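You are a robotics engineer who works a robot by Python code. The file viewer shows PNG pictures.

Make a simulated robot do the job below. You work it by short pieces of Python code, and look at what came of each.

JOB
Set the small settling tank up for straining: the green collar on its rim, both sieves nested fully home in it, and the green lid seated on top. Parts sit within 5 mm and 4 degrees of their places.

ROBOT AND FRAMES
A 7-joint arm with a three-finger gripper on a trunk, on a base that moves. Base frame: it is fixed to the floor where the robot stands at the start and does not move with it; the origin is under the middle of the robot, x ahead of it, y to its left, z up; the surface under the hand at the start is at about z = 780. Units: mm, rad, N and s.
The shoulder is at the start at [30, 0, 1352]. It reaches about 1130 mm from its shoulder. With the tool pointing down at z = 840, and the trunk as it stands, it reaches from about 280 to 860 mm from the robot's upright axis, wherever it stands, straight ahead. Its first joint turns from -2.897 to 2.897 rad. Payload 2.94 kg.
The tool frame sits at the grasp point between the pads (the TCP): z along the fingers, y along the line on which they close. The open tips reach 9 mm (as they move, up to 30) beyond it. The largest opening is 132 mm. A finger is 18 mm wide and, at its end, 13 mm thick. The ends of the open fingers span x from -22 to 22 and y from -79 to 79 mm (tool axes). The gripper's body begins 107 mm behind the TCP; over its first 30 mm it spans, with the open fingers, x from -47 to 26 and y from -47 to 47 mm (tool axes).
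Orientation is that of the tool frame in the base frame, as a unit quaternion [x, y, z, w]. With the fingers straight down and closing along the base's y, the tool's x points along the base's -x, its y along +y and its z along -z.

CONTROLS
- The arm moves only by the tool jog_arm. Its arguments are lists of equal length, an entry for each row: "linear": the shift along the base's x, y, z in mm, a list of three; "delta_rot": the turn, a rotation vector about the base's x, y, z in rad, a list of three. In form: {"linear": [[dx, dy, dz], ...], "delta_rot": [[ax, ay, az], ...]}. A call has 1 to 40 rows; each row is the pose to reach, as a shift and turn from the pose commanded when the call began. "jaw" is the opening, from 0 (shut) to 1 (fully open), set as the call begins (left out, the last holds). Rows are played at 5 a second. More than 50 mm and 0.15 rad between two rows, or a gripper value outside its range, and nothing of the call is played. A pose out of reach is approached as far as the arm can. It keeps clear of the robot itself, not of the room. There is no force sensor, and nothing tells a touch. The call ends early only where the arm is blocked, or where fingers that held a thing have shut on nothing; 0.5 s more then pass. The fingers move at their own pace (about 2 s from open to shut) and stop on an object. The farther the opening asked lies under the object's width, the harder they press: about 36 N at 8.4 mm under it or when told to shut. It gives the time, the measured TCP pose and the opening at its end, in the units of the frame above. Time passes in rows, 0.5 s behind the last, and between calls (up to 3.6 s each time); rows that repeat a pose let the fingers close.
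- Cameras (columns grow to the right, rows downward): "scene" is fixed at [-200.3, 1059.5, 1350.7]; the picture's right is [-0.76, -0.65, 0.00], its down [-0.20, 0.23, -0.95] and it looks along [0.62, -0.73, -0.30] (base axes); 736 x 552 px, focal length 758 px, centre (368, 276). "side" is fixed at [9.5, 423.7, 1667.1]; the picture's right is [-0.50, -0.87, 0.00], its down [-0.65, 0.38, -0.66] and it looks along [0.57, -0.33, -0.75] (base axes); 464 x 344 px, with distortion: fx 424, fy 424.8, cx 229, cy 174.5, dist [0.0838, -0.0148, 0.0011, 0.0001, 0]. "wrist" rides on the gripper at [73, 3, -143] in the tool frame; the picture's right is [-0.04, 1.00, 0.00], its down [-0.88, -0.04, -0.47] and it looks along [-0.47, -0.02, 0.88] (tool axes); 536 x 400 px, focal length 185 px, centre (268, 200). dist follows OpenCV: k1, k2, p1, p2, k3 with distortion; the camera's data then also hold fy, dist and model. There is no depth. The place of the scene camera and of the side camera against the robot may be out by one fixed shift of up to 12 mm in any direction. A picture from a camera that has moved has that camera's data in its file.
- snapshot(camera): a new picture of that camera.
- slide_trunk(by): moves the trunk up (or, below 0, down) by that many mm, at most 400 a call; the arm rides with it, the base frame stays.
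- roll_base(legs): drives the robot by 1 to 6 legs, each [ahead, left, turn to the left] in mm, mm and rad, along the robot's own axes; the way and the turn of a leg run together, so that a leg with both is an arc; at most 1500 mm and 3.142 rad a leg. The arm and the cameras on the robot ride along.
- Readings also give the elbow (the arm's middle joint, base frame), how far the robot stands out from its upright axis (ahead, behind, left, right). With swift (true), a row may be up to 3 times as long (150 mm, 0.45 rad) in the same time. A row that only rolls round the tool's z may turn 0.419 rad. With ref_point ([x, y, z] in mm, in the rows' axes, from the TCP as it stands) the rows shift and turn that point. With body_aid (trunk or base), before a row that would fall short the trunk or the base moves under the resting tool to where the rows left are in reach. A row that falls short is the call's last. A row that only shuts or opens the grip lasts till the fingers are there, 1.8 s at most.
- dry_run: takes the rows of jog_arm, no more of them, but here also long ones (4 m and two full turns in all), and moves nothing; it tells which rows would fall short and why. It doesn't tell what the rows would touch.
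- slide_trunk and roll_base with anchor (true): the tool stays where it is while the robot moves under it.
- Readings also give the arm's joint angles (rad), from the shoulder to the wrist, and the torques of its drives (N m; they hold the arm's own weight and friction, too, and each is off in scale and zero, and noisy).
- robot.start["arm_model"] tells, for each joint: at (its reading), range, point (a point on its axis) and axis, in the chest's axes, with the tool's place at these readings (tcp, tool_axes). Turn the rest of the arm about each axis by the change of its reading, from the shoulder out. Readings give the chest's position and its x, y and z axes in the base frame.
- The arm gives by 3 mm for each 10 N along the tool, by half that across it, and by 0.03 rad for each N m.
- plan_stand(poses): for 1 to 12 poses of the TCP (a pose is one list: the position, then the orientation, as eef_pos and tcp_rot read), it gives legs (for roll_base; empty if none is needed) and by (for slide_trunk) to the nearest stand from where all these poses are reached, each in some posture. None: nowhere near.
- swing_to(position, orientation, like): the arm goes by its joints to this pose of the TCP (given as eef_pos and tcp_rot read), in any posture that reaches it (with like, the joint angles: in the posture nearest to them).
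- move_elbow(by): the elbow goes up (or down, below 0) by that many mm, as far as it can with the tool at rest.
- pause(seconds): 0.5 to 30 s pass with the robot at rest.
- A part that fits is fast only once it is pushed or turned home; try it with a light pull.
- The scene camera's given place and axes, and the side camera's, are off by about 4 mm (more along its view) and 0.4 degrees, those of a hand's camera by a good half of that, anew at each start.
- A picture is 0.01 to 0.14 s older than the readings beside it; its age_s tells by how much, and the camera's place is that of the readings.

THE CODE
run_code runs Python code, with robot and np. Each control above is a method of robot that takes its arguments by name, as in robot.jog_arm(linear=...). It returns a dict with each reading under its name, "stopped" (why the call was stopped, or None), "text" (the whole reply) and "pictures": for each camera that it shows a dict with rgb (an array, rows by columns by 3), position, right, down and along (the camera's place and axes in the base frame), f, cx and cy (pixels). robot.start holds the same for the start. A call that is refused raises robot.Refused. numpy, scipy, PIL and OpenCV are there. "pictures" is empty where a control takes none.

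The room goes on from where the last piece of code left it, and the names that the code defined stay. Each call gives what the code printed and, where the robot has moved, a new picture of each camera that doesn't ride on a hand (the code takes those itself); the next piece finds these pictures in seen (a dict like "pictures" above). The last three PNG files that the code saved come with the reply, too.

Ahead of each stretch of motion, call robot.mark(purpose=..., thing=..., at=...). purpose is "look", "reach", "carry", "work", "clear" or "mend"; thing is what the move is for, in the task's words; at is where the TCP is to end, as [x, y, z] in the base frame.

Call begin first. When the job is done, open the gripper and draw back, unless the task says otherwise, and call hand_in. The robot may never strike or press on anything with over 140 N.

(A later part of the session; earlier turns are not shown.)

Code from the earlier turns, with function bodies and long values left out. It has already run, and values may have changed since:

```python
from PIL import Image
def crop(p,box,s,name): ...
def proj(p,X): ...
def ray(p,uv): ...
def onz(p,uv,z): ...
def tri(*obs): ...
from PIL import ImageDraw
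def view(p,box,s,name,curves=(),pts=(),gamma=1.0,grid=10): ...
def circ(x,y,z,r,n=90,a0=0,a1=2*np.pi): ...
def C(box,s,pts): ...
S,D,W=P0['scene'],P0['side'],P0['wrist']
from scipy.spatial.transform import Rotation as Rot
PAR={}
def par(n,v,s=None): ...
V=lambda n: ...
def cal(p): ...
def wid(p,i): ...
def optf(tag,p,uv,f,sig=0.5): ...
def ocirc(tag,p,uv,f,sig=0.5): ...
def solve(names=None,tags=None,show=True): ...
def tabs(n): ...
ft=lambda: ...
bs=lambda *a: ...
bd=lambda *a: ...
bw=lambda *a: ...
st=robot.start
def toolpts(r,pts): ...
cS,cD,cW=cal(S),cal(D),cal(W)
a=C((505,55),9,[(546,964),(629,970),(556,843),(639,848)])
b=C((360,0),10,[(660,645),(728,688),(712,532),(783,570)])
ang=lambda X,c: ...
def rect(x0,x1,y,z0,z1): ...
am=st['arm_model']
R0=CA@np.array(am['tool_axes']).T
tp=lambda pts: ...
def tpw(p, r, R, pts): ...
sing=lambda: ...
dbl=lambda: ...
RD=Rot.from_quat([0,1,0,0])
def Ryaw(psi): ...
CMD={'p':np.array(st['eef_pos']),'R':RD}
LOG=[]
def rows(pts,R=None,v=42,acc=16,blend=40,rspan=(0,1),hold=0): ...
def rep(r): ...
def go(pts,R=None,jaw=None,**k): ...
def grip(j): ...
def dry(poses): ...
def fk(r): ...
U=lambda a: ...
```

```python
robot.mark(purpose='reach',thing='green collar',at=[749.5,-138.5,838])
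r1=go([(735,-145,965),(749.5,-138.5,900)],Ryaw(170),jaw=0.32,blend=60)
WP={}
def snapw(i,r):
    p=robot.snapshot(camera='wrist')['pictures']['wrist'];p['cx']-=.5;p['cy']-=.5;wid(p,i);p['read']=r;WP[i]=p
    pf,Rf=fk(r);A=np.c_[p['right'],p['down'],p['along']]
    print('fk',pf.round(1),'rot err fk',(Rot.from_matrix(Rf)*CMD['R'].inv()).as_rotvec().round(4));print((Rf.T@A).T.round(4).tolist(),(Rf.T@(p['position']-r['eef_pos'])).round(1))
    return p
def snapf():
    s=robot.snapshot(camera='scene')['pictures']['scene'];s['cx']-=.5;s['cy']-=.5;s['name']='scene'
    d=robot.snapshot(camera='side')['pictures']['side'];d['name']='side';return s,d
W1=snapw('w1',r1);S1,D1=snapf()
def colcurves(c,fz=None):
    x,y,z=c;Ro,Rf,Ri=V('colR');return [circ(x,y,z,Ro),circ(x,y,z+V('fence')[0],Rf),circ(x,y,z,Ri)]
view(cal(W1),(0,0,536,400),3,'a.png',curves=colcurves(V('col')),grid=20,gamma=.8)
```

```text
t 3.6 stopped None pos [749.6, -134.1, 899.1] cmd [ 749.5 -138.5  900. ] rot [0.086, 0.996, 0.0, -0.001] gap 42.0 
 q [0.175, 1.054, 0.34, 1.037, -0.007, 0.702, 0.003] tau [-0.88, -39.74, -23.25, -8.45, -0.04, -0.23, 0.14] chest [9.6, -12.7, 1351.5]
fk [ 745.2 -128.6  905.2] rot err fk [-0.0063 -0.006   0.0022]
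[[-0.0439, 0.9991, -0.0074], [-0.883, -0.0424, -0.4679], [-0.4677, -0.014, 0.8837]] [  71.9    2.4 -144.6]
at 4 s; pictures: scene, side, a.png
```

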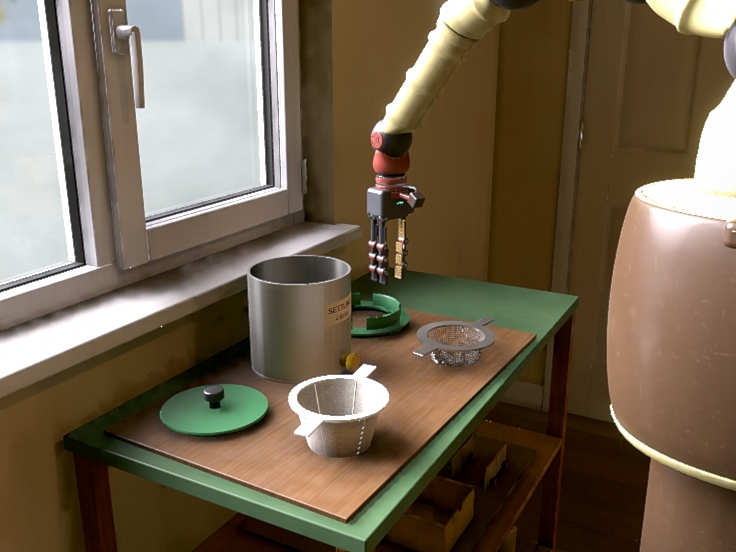

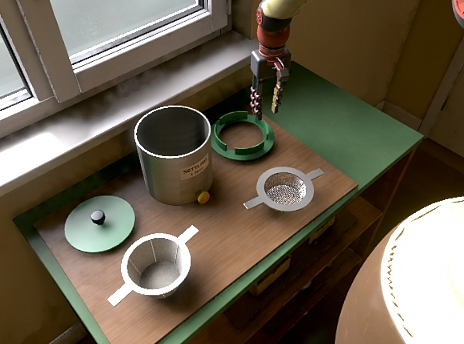

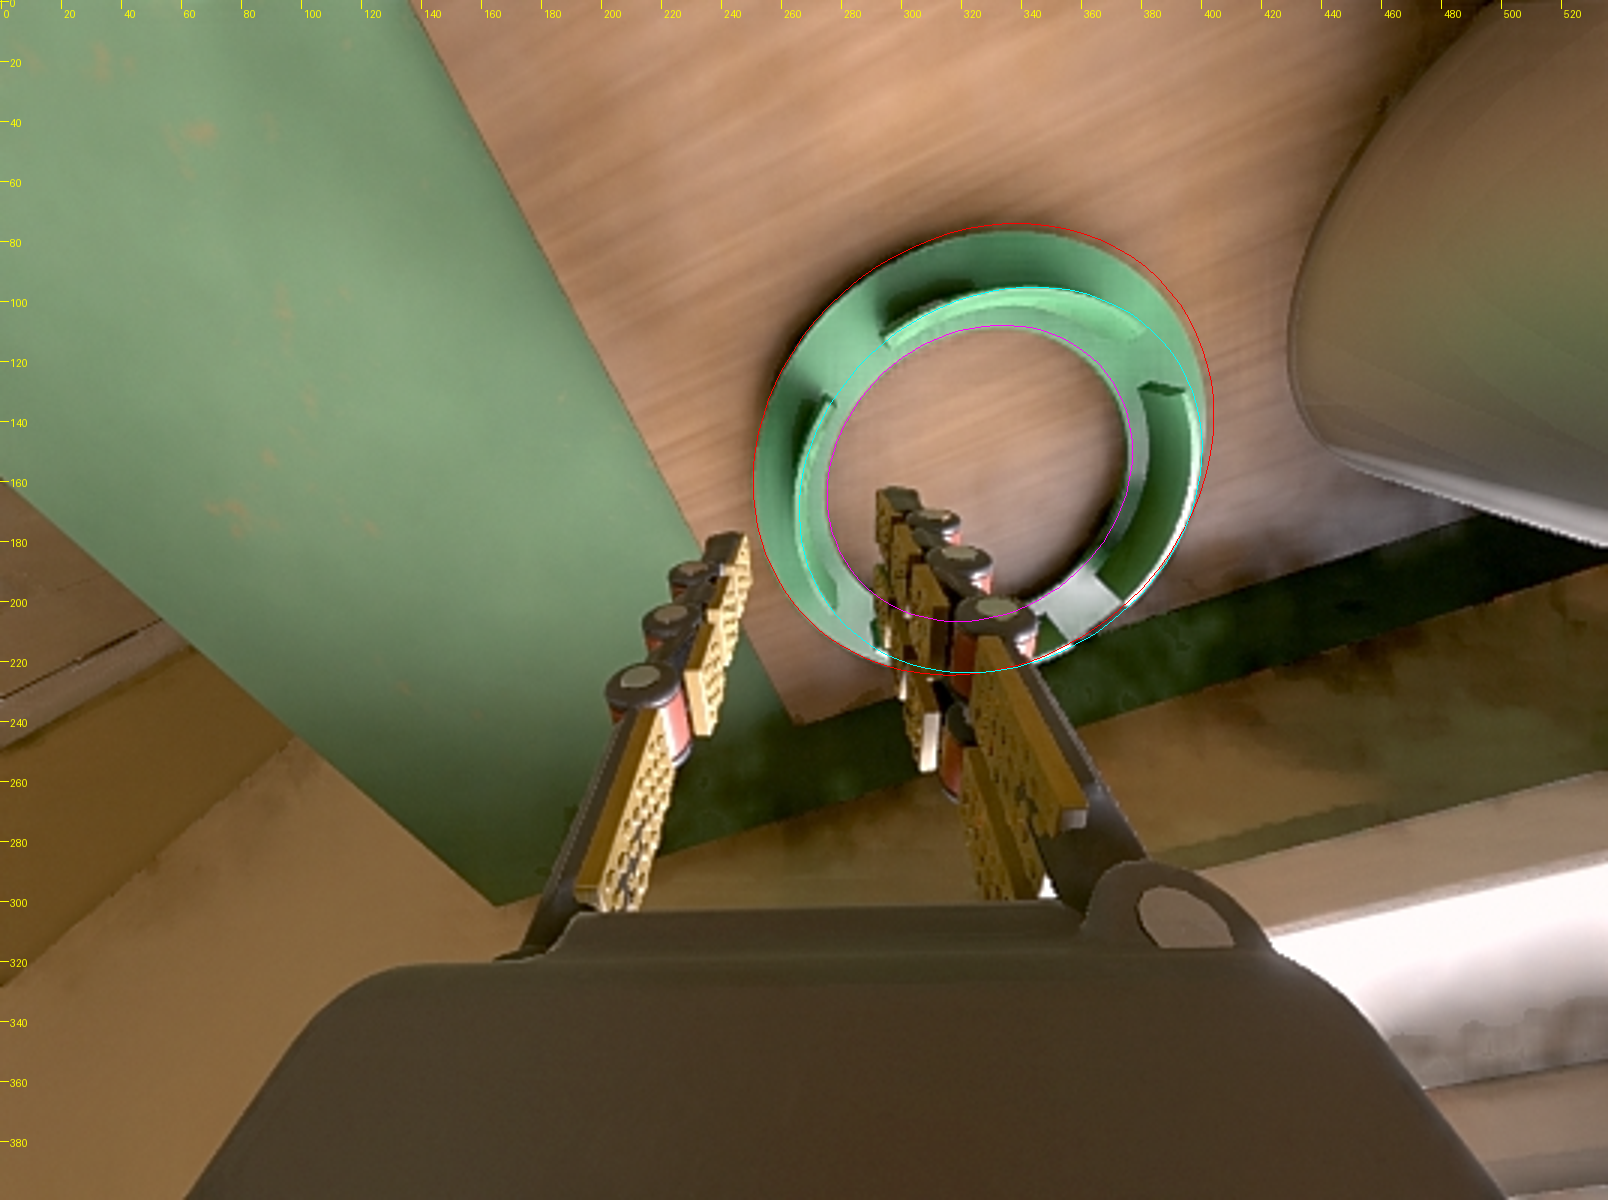

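```python
Rq=lambda r:Rot.from_quat(r['tcp_rot']).as_matrix()
for p,r in ((W,st),(W1,r1)):
    A=np.c_[p['right'],p['down'],p['along']];print((Rq(r).T@A).T.round(4).tolist(),(Rq(r).T@(p['position']-r['eef_pos'])).round(1))
view(W1,(240,65,415,235),7,'a.png',gamma=.8)
view(S1,(355,235,425,305),14,'b.png',gamma=.7)
view(W1,(195,150,335,270),9,'c.png',gamma=.7)
```

```text
[[-0.0432, 0.9991, -0.0026], [-0.8785, -0.0392, -0.4761], [-0.4757, -0.0184, 0.8794]] [  72.7    4.6 -145. ]
[[-0.044, 0.999, -0.0029], [-0.8786, -0.0401, -0.476], [-0.4756, -0.0184, 0.8795]] [  73.2    3.1 -144. ]
at 4 s; pictures: a.png, b.png, c.png
```

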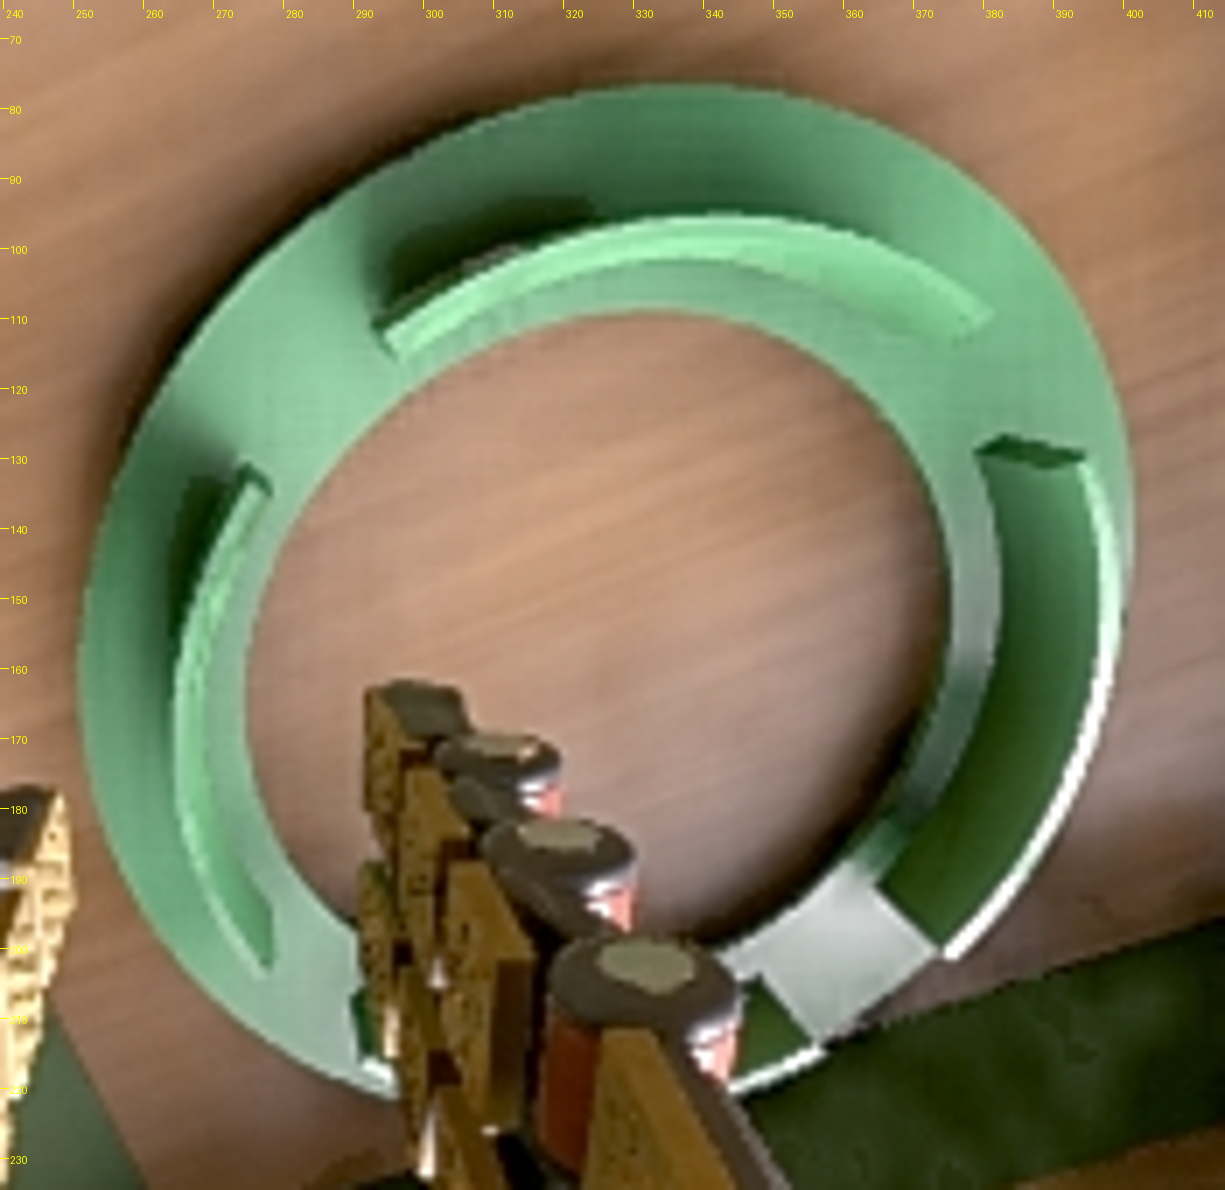

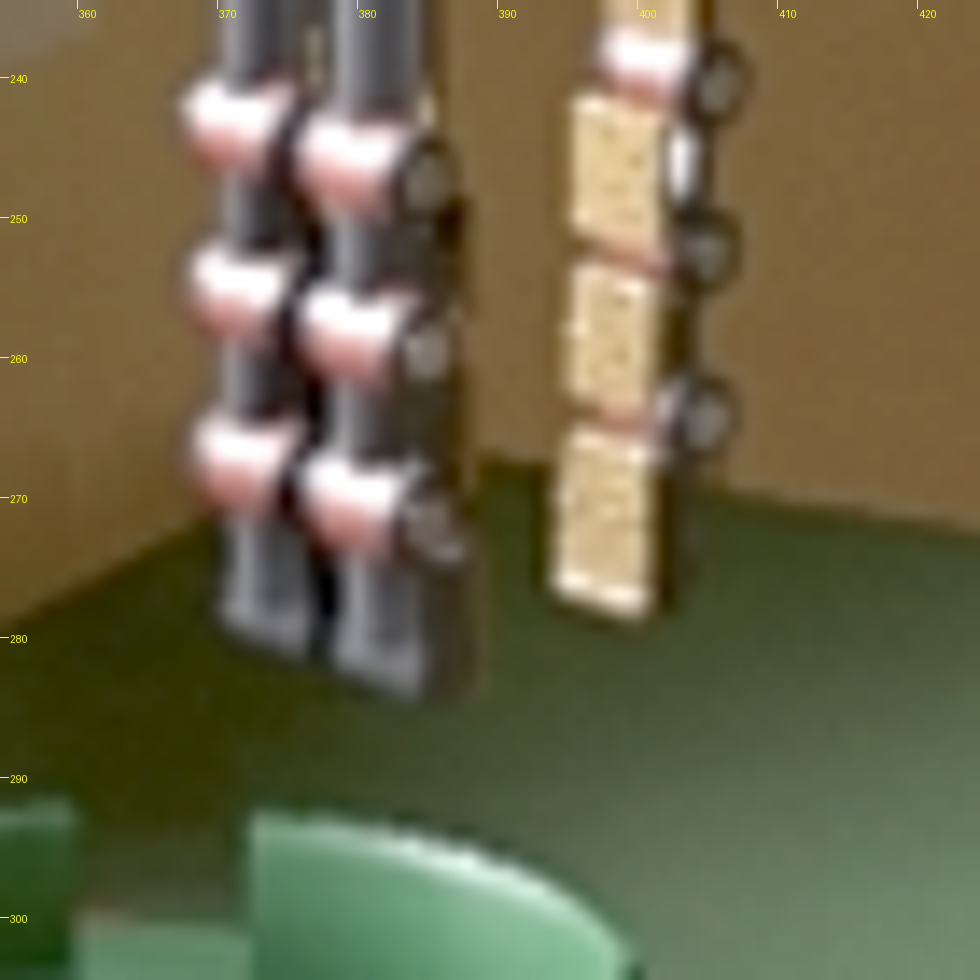

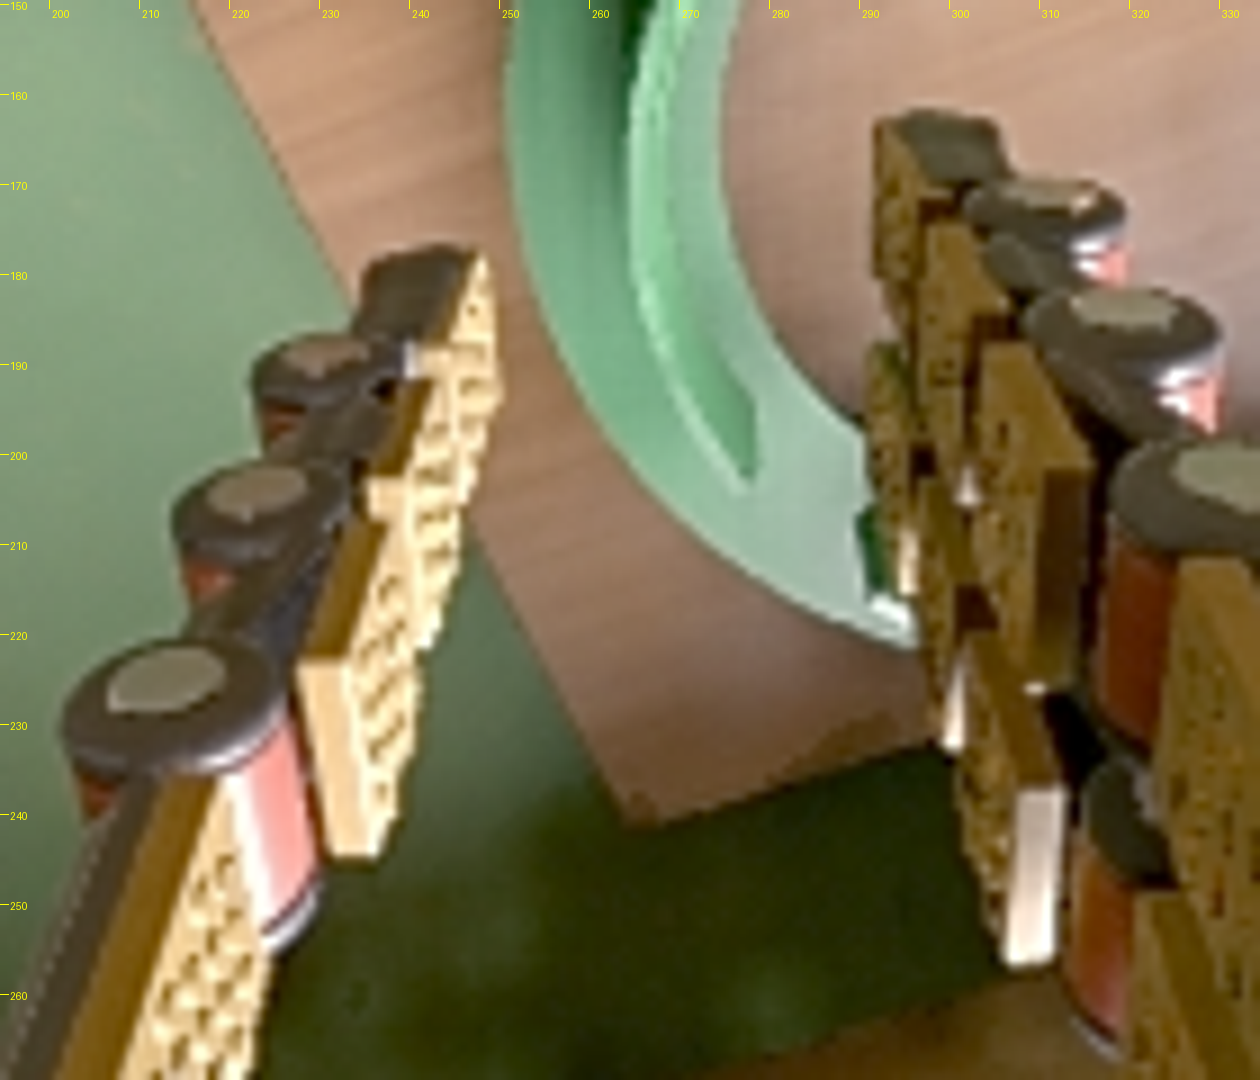

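```python
MOUNT=np.array([[-0.0436, 0.9990, -0.0028], [-0.8785, -0.0396, -0.476], [-0.4757, -0.0184, 0.8794]]).T
MOUNT=Rot.from_matrix(MOUNT).as_matrix(); MP=np.array([73,3.2,-143.3])
def toolpose(p,corr=True):
    R=np.c_[p['right'],p['down'],p['along']]@MOUNT.T; c=p['position']
    if corr: R=Rot.from_rotvec(V(p['id']+'_r')).as_matrix()@R; c=c+V(p['id']+'_t')
    return c-R@MP,R
def tpw(p,r,R,pts):
    t,R=toolpose(p); return t+np.array(pts,float)@R.T
def wid(p,i):
    p['name']='wrist';p['id']=i;par(i+'_t',[0,0,0],0.8);par(i+'_r',[0,0,0],0.002)
for i in('w0','w1'): PAR[i+'_t'][2]=np.full(3,.8);PAR[i+'_r'][2]=np.full(3,.002)
c1=lambda pts:C((240,65),7,pts)
ocirc('co_w1',W1,c1([(690,84),(850,114),(1000,200),(1100,340),(1134,510),(500,122),(340,203),(200,340),(110,490),(79,680),(110,860),(200,995),(320,1075)]),lambda:(*V('col'),V('colR')[0]))
ocirc('ci_w1',W1,c1([(650,309),(800,347),(900,438),(951,590),(915,740),(810,895),(750,935),(500,338),(370,420),(280,540),(244,700),(275,850),(330,915)]),lambda:(*V('col'),V('colR')[2]))
ocirc('cf_w1',W1,c1([(1095,490),(1110,600),(1090,730),(1030,855),(960,945),(800,1060),(740,1087),(720,220),(850,240),(950,290),(550,250),(420,312),(220,530),(182,700),(195,850),(250,960)]),ft)
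par('fenceRi',[75])
ocirc('cfi_w1',W1,c1([(990,500),(1001,600),(985,690),(940,790),(890,865),(700,259),(560,277),(450,325)]),lambda:(*V('col'),V('fenceRi')[0]))
optf('B2w1',W1,C((195,150),9,[(628,828)]),lambda:[*V('B2'),V('zboard')[0]],.7)
optf('T2w1',W1,C((0,0),3,[(497,907)]),lambda:[*V('T2'),V('ztab')[0]],.7)
ocirc('tb_w1',W1,C((0,0),3,[(1287,350),(1298,420),(1300,260),(1340,180)]),lambda:(*V('tank')[:2],V('zboard')[0]+2,V('tankR')[0]+2),1)
par('tip42',[29])
sing1=lambda:tpw(W1,0,0,[(-9,-21,V('tip42')[0]),(9,-21,V('tip42')[0])])
optf('pad1_s',S1,C((355,235),14,[(552,598),(647,620)]),sing1)
optf('pad1_w',W1,C((195,150),9,[(503,397),(485,252)]),sing1)
optf('pad1_w2',W1,C((195,150),9,[(874,120),(872,275),(868,345)]),lambda:tpw(W1,0,0,[(22,21,V('tip42')[0]),(4,21,V('tip42')[0]),(-4,21,V('tip42')[0])]))
solve()
for p in (W,W1): print(V(p['id']+'_t').round(1),V(p['id']+'_r').round(4),toolpose(p)[0].round(1))
x,y,z=V('col');cW1=cal(W1)
print(ang(onz(cW1,c1([(985,318),(1078,462),(948,955),(822,1050),(385,338),(243,478),(262,975),(365,1063)]),z+V('fence')[0]),(x,y)))
```

```text
scene_r [ 0.0055 -0.002  -0.0019] +- [0.0016 0.0021 0.0015]
scene_t [ 2.04 -4.69 -1.53] +- [3.4 2.6 3.9]
side_r [-0.003   0.005   0.0037] +- [0.002  0.0022 0.0018]
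side_t [ 3.04 -0.3  -2.05] +- [2.7 2.4 2.7]
wrist_r [ 0.0038 -0.0026 -0.0006] +- [0.0023 0.0023 0.0017]
wrist_t [-2.55 -2.54  2.07] +- [0.4 0.6 0.9]
sm [521.46 -44.7  832.28  89.67] +- [0.9 0.9 1.5 0.2]
big [475.17 326.25 861.9  107.57] +- [1.3 1.6 1.5 0.2]
tab [117.61  10.86] +- [0.4 0.3]
smR [72.61 53.31] +- [0.3 0.5]
bigR [73.29 60.32] +- [0.3 0.3]
tank [719.47 160.01 967.59] +- [1.2 1.3 1.4]
tankR [88.56] +- [0.4]
lid [681.18 391.5  801.68] +- [1.6 1.8 1.7]
lidR [83.56] +- [0.4]
knobz [830.33] +- [1.7]
col [764.07 -63.77 804.22] +- [1.  0.9 1.5]
colR [96.51 77.43 65.34] +- [0.4 0.3 0.3]
fence [25.6] +- [0.4]
ztab [777.79] +- [2.1]
zboard [787.69] +- [1.7]
T1 [ 510.83 -545.78] +- [1.7 2.5]
T2 [1022.85 -437.06] +- [3.  2.8]
T3 [816.39 574.05] +- [3.  2.4]
B1 [ 459.87 -244.92] +- [1.3 1.6]
B2 [ 889.24 -173.51] +- [2.  1.4]
B3 [770.   532.87] +- [2.5 2.3]
tipz [8.9] +- [1.]
padlen [25.74] +- [0.4]
fenceRi [72.98] +- [0.4]
tip42 [29.58] +- [1.2]
bad: {'pad_w': 1.6, 'cfi_w1': 1.7} cost 91.3020877721623
[ 0.4 -0.1 -0.5] [-0.0006 -0.0005 -0.0007] [ 461.5 -272.1 1133.1]
[-0.4  0.2  0.4] [ 0.0006 -0.0002  0.0001] [ 749.  -133.9  900.1]
(array([ 135.2,  114. ,   45.3,   24.5, -155.9, -135.1,  -66.3,  -45. ]), array([77.3, 76.4, 76.9, 77.4, 77.9, 79.5, 76.7, 76.9]))
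at 4 s; pictures: none, as the robot has not moved
```

```python
tgt=V('col')*[1,1,0]+74.8*U(259.6)+[0,0,837.5]; print(tgt)
off=np.array([749.3,-134,899.6])-CMD['p']
r2=go([tgt-off],Ryaw(169.6),v=25,acc=10)
W2=snapw('w2',r2); print(toolpose(W2)[0])
view(cal(W2),(180,20,500,280),4,'a.png',curves=colcurves(V('col')),grid=20,gamma=.8)
```

```text
[ 750.57006519 -137.33696398  837.5       ]
t 5.0 stopped None pos [748.8, -137.8, 840.1] cmd [ 750.8 -141.8  837.9] rot [0.091, 0.996, 0.0, 0.001] gap 41.4 
 q [0.18, 1.178, 0.335, 0.949, -0.014, 0.67, 0.012] tau [-0.37, -40.79, -22.31, -8.22, 0.02, -0.31, 0.12] chest [9.8, -12.8, 1351.5]
fk [ 746.1 -133.6  844.1] rot err fk [-0.0105 -0.0062  0.0007]
[[-0.0439, 0.9991, -0.0076], [-0.8827, -0.0422, -0.4683], [-0.4682, -0.0139, 0.8835]] [  70.     1.1 -143.2]
[ 750.34890958 -139.44607774  839.37408171]
at 5 s; pictures: scene, side, a.png
```

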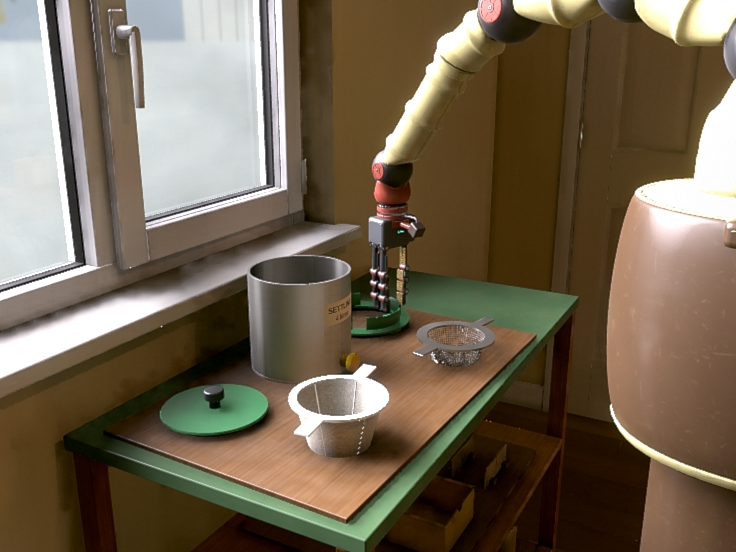

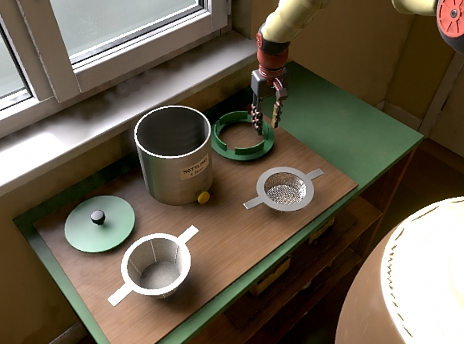

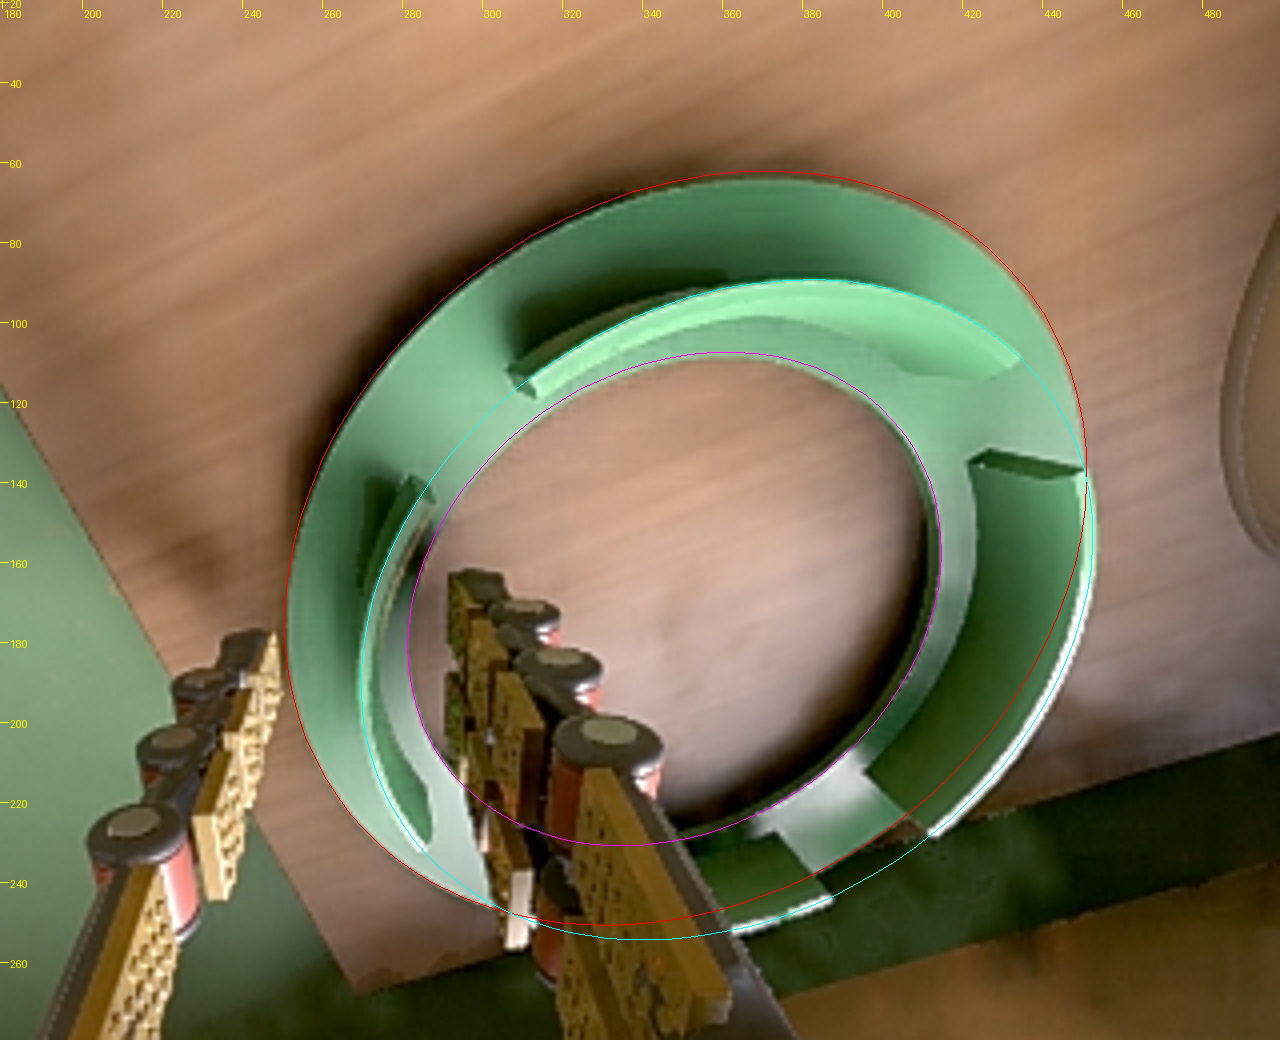

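```python
view(W2,(405,95,465,155),18,'a.png',gamma=.7)
view(W2,(355,195,425,260),16,'b.png',gamma=.6)
view(W2,(265,100,325,160),16,'c.png',gamma=.7)
```

```text
at 5 s; pictures: a.png, b.png, c.png
```

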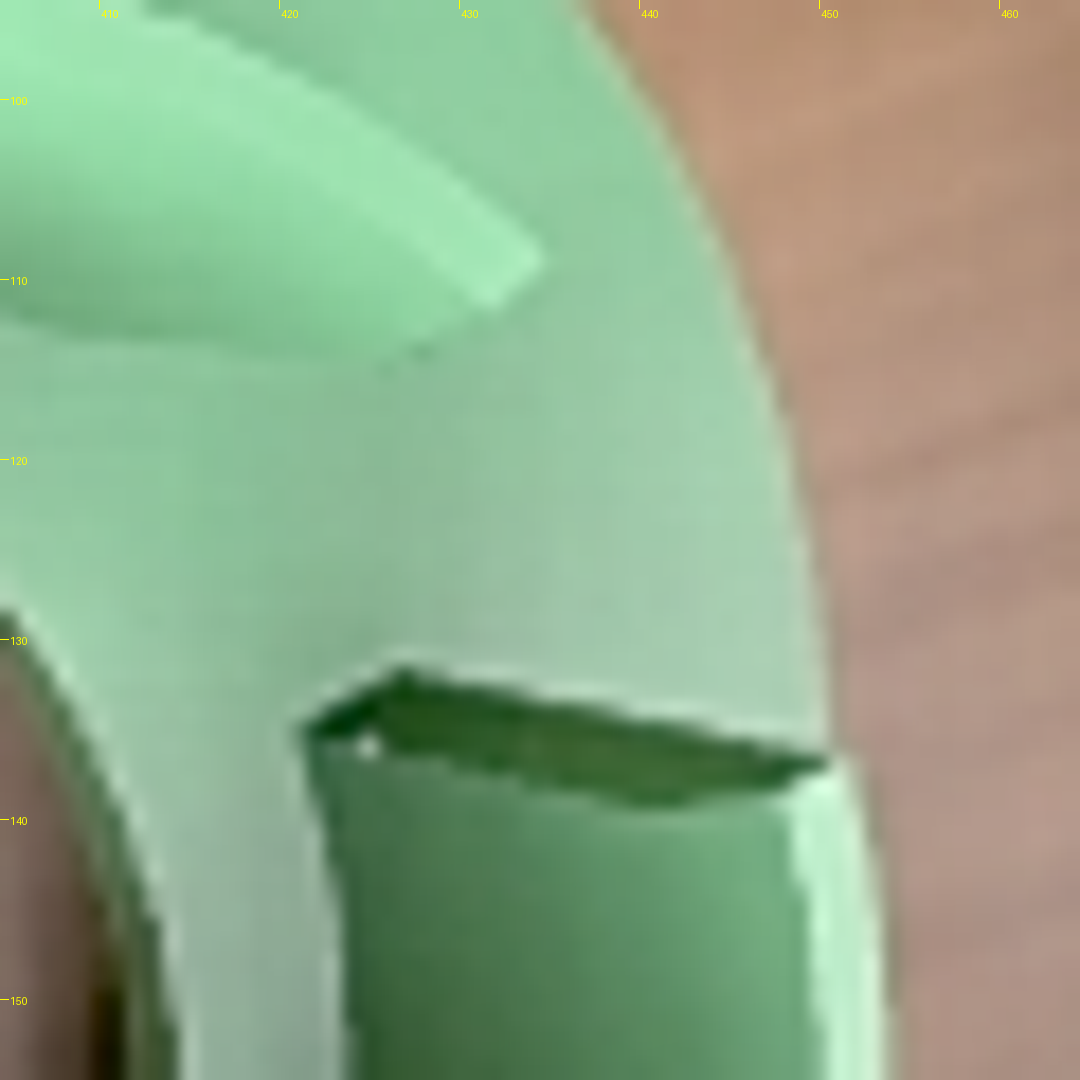

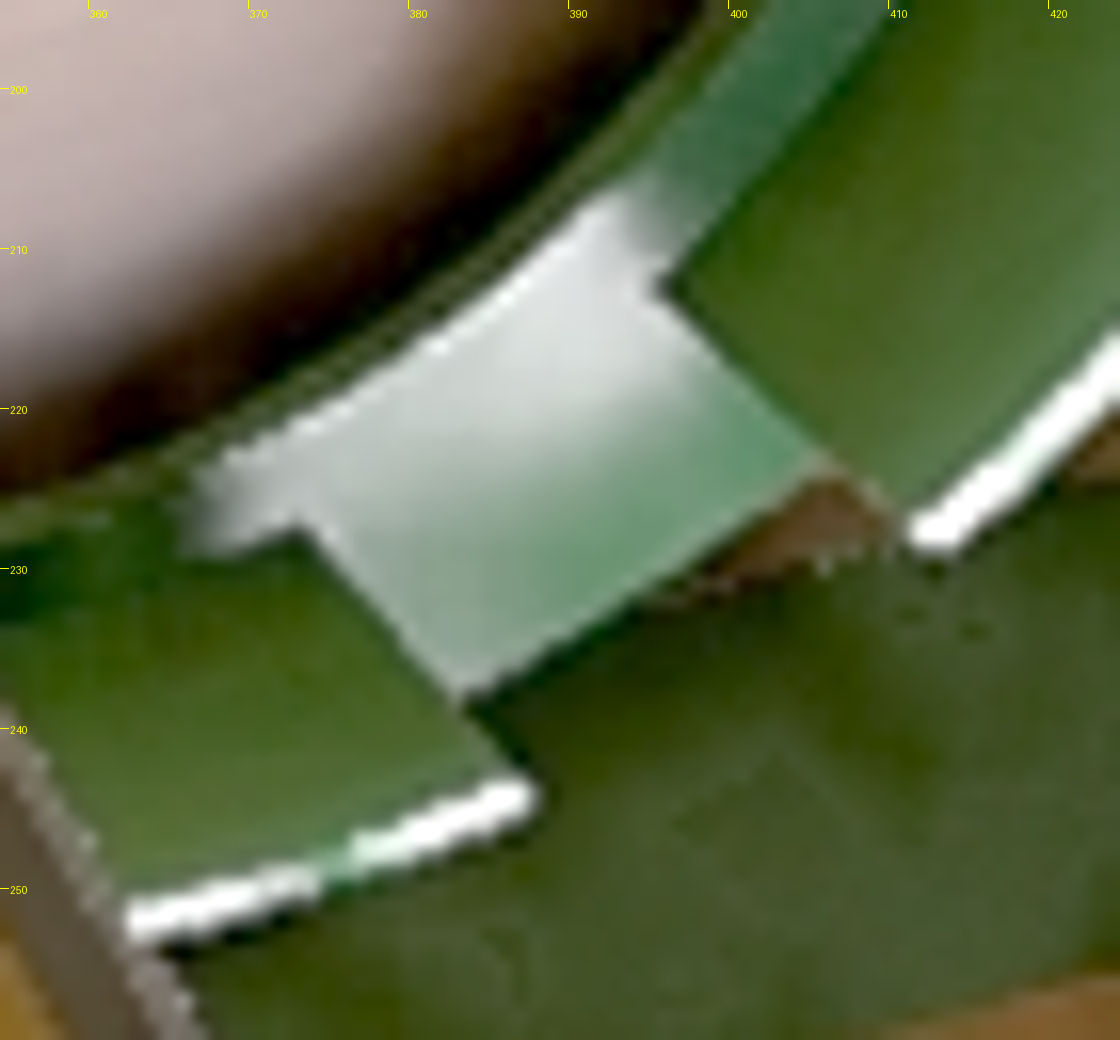

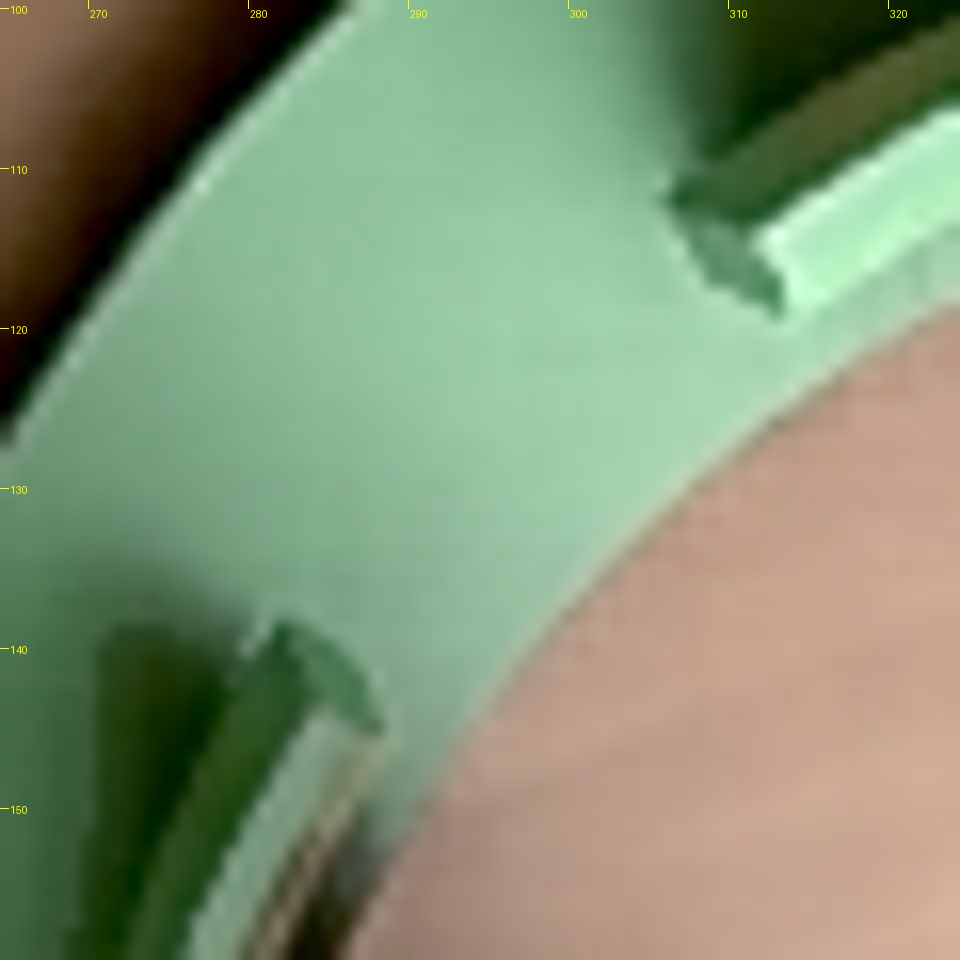

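```python
from scipy.ndimage import map_coordinates, gaussian_filter
def edges(p,X,closed_center=None,rng=3.0,feat=None,sign=0,minc=6,q=None):
    """X: Nx3 points along a curve; search along image normal for strongest edge"""
    q=q or cal(p); u=proj(q,X); t=np.gradient(u,axis=0); t/=np.linalg.norm(t,axis=1)[:,None]; n=np.c_[t[:,1],-t[:,0]]
    if closed_center is not None:
        n*=np.sign(np.sum(n*(u-proj(q,closed_center)),axis=1))[:,None]
    im=np.asarray(p['rgb']).astype(float); im=im if feat is None else feat(im)[...,None]
    s=np.arange(-rng-1,rng+1.01,.25); out=[]
    for a,b in zip(u,n):
        xy=a+s[:,None]*b
        if xy.min()<1 or xy[:,0].max()>im.shape[1]-2 or xy[:,1].max()>im.shape[0]-2: continue
        pr=np.array([map_coordinates(im[...,k],[xy[:,1],xy[:,0]],order=1) for k in range(im.shape[2])])
        g=pr[:,6:]-pr[:,:-6]; g=np.linalg.norm(g,axis=0) if sign==0 else sign*g.sum(0)
        k=np.argmax(g)
        if g[k]<minc or k<2 or k>len(g)-3: continue
        w_=np.clip(g-.6*g[k],0,None)*(abs(np.arange(len(g))-k)<=5)
        out.append(a+b*(w_@s[3:-3])/w_.sum())
    return np.array(out).reshape(-1,2)
def arcs(p,c,spans,step=8,**k):
    return np.concatenate([edges(p,circ(*c,n=max(3,int((b-a)/step)+1),a0=np.radians(a),a1=np.radians(b)),np.array(c[:3]),**k) for a,b in spans])
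def dots(name,box,s,*sets):
    im=Image.open(name);d=ImageDraw.Draw(im)
    for uv in sets:
        for u,v in uv: x,y=(u-box[0]+.5)*s,(v-box[1]+.5)*s; d.ellipse([x-2,y-2,x+2,y+2],fill='blue')
    im.save(name)
e1=arcs(W2,(*V('col'),V('colR')[0]),[(112,300)]);e2=arcs(W2,(*V('col'),V('colR')[2]),[(150,225)])
ocirc('co_w2',W2,e1,lambda:(*V('col'),V('colR')[0]));ocirc('ci_w2',W2,e2,lambda:(*V('col'),V('colR')[2]))
e3=np.r_[C((405,95),18,[(828,820),(855,1000)]),C((355,195),16,[(935,530),(1100,385),(510,795),(150,920)])]
ocirc('cf_w2',W2,e3,ft)
optf('B2w2',W2,C((180,20),4,[(357,995)]),lambda:[*V('B2'),V('zboard')[0]],.7)
solve(show=['wrist_r','wrist_t','col','colR','tank','w2_t','w2_r','tip42','zboard'])
print(toolpose(W2)[0], V('col')+74.8*U(259.6))
b=(180,20,500,280);view(cal(W2),b,4,'a.png',curves=colcurves(V('col')),grid=20,gamma=.8);dots('a.png',b,4,e1,e2,e3)
```

```text
wrist_r [ 0.003  -0.003  -0.0006] +- [0.0022 0.0022 0.0017]
wrist_t [-2.47 -2.66  2.05] +- [0.4 0.6 0.9]
tank [720.   160.22 967.3 ] +- [1.1 1.1 1.3]
col [764.72 -63.76 803.75] +- [0.8 0.7 1.4]
colR [96.56 77.53 65.39] +- [0.4 0.3 0.3]
zboard [787.22] +- [1.5]
tip42 [29.58] +- [1.2]
w2_t [-0.47 -0.02  0.31] +- [0.6 0.6 0.6]
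w2_r [-0.0004  0.0001 -0.0001] +- [0.0018 0.0018 0.0019]
bad: {'pad_w': 1.6, 'cfi_w1': 1.7, 'ci_w2': 2.5} cost 112.17739322145603
[ 749.87056951 -139.52573382  839.6853152 ] [ 751.2128619  -137.33023293  803.74738096]
at 5 s; pictures: a.png
```

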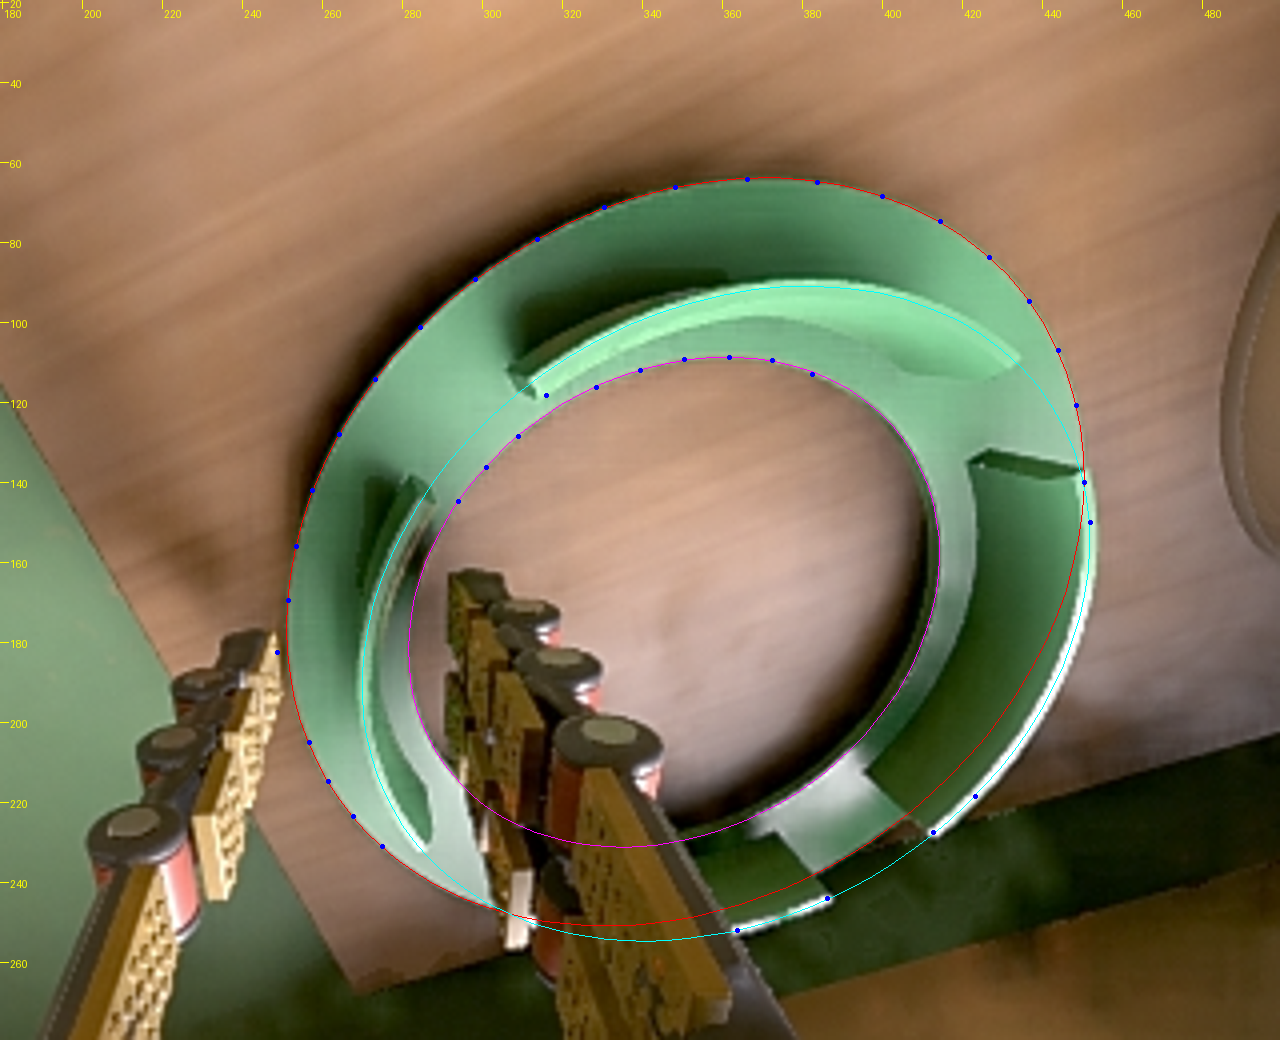

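```python
def nudge(d,jaw=None,n=1,rv=(0,0,0)):
    kw={} if jaw is None else {'jaw':jaw}
    r=robot.jog_arm(linear=[list(map(float,d))]*n,delta_rot=[list(map(float,rv))]*n,**kw);CMD['p']=CMD['p']+np.array(d);CMD['R']=Rot.from_rotvec(rv)*CMD['R'];rep(r);return r
r3=nudge([1,2,-2.5],jaw=0.0,n=5)
W3=snapw('w3',r3);print(toolpose(W3)[0])
view(cal(W3),b,4,'a.png',curves=colcurves(V('col')),grid=20,gamma=.8)
```

```text
t 6.1 stopped None pos [750.8, -137.1, 836.3] cmd [ 751.8 -139.8  835.4] rot [0.089, 0.996, 0.0, -0.001] gap 7.6 
 q [0.178, 1.189, 0.332, 0.941, -0.01, 0.675, 0.01] tau [-0.56, -40.86, -22.44, -8.7, -0.06, -0.22, 0.17] chest [9.7, -12.8, 1351.5]
fk [ 745.8 -131.4  840.1] rot err fk [-0.0072 -0.0018  0.0016]
[[-0.0441, 0.999, -0.0074], [-0.8812, -0.0426, -0.471], [-0.4709, -0.0143, 0.882]] [  73.3    2.9 -144.2]
[ 749.75341774 -136.54094009  836.83522916]
at 6 s; pictures: scene, side, a.png
```

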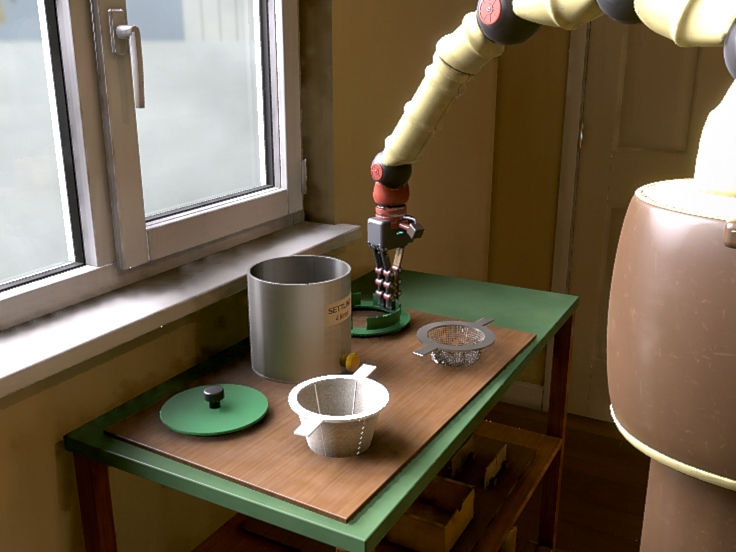

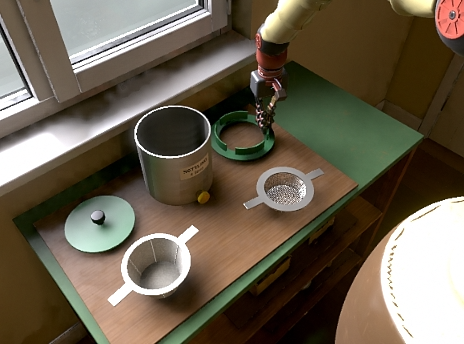

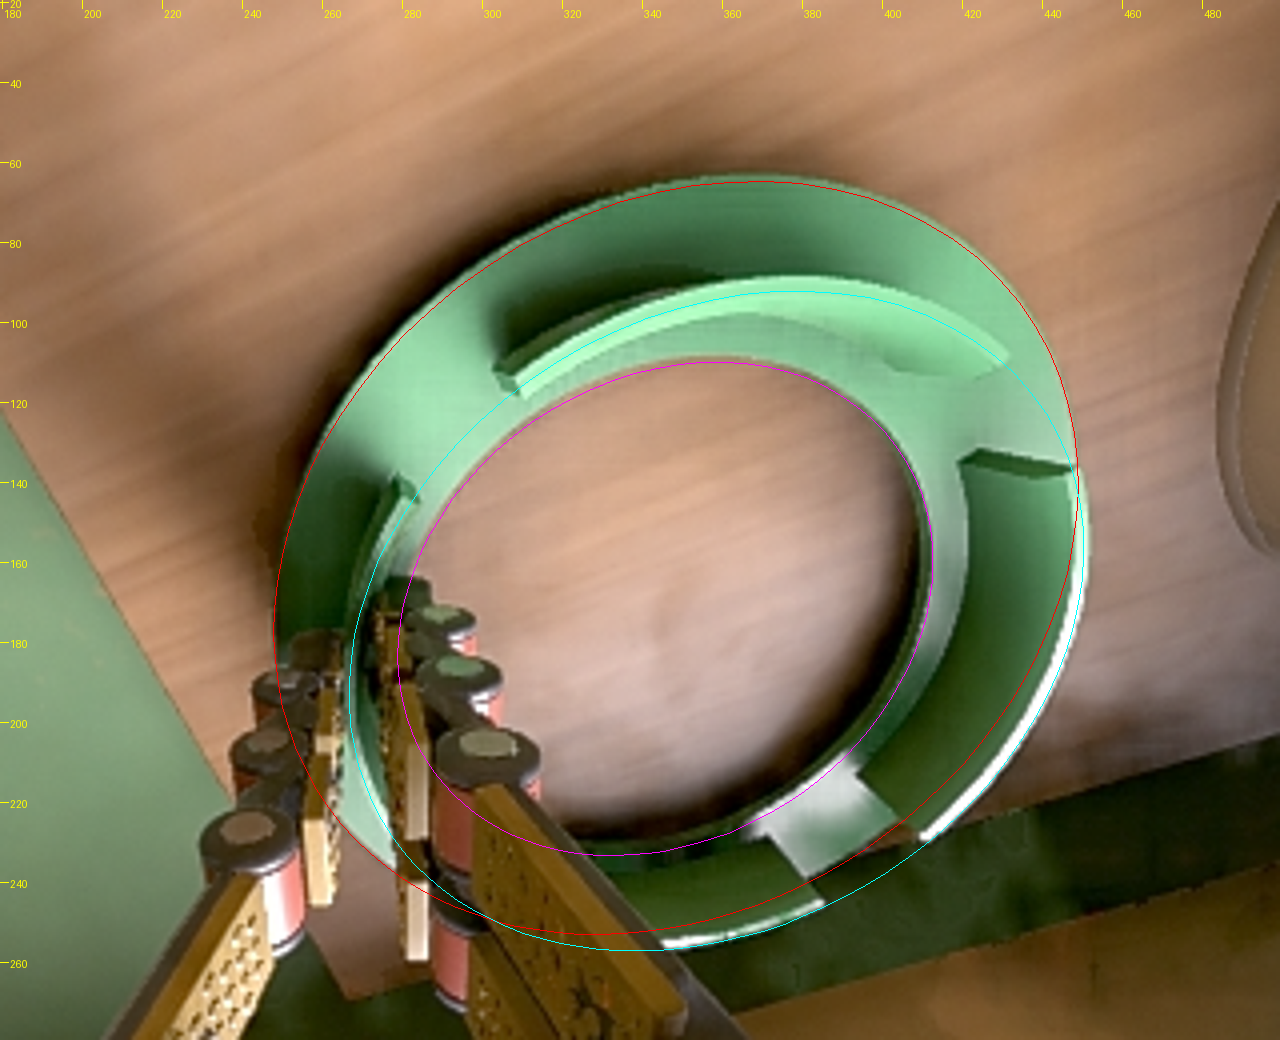

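```python
robot.mark(purpose='carry',thing='green collar',at=[706.5,86.7,1006])
r4=go([CMD['p']*[1,1,0]+[0,0,1075],(707.5,84,1075),(707.5,84,1045)],blend=45,v=38,acc=12,hold=1)
W4=snapw('w4',r4);S4,D4=snapf();print(toolpose(W4)[0])
cc=toolpose(W4)[0]+V('col')-toolpose(W3)[0]
cv=colcurves(cc)+[circ(*V('tank'),V('tankR')[0])]
view(cal(W4),b,4,'a.png',curves=cv,grid=20,gamma=.8)
view(cal(S4),(230,190,370,310),9,'b.png',curves=cv,gamma=.7)
view(cal(D4),(120,75,230,175),10,'c.png',curves=cv,gamma=.7)
```

```text
t 10.4 stopped None pos [706.5, 87.0, 1043.6] cmd [ 707.5   84.  1045. ] rot [0.089, 0.996, -0.001, -0.002] gap 7.6 
 q [-0.143, 0.702, 0.391, 1.29, -0.014, 0.756, 0.333] tau [-0.28, -36.26, -24.41, -9.79, 0.06, -0.28, 0.13] chest [8.0, -10.0, 1352.1]
fk [ 700.7   95.1 1048.5] rot err fk [-0.011  -0.0028  0.002 ]
[[-0.0426, 0.9991, -0.0059], [-0.8824, -0.0405, -0.4688], [-0.4687, -0.0148, 0.8833]] [  72.3    2.9 -146.6]
[ 706.14035519   87.41280894 1046.2913956 ]
at 10 s; pictures: scene, side, a.png, b.png, c.png
```

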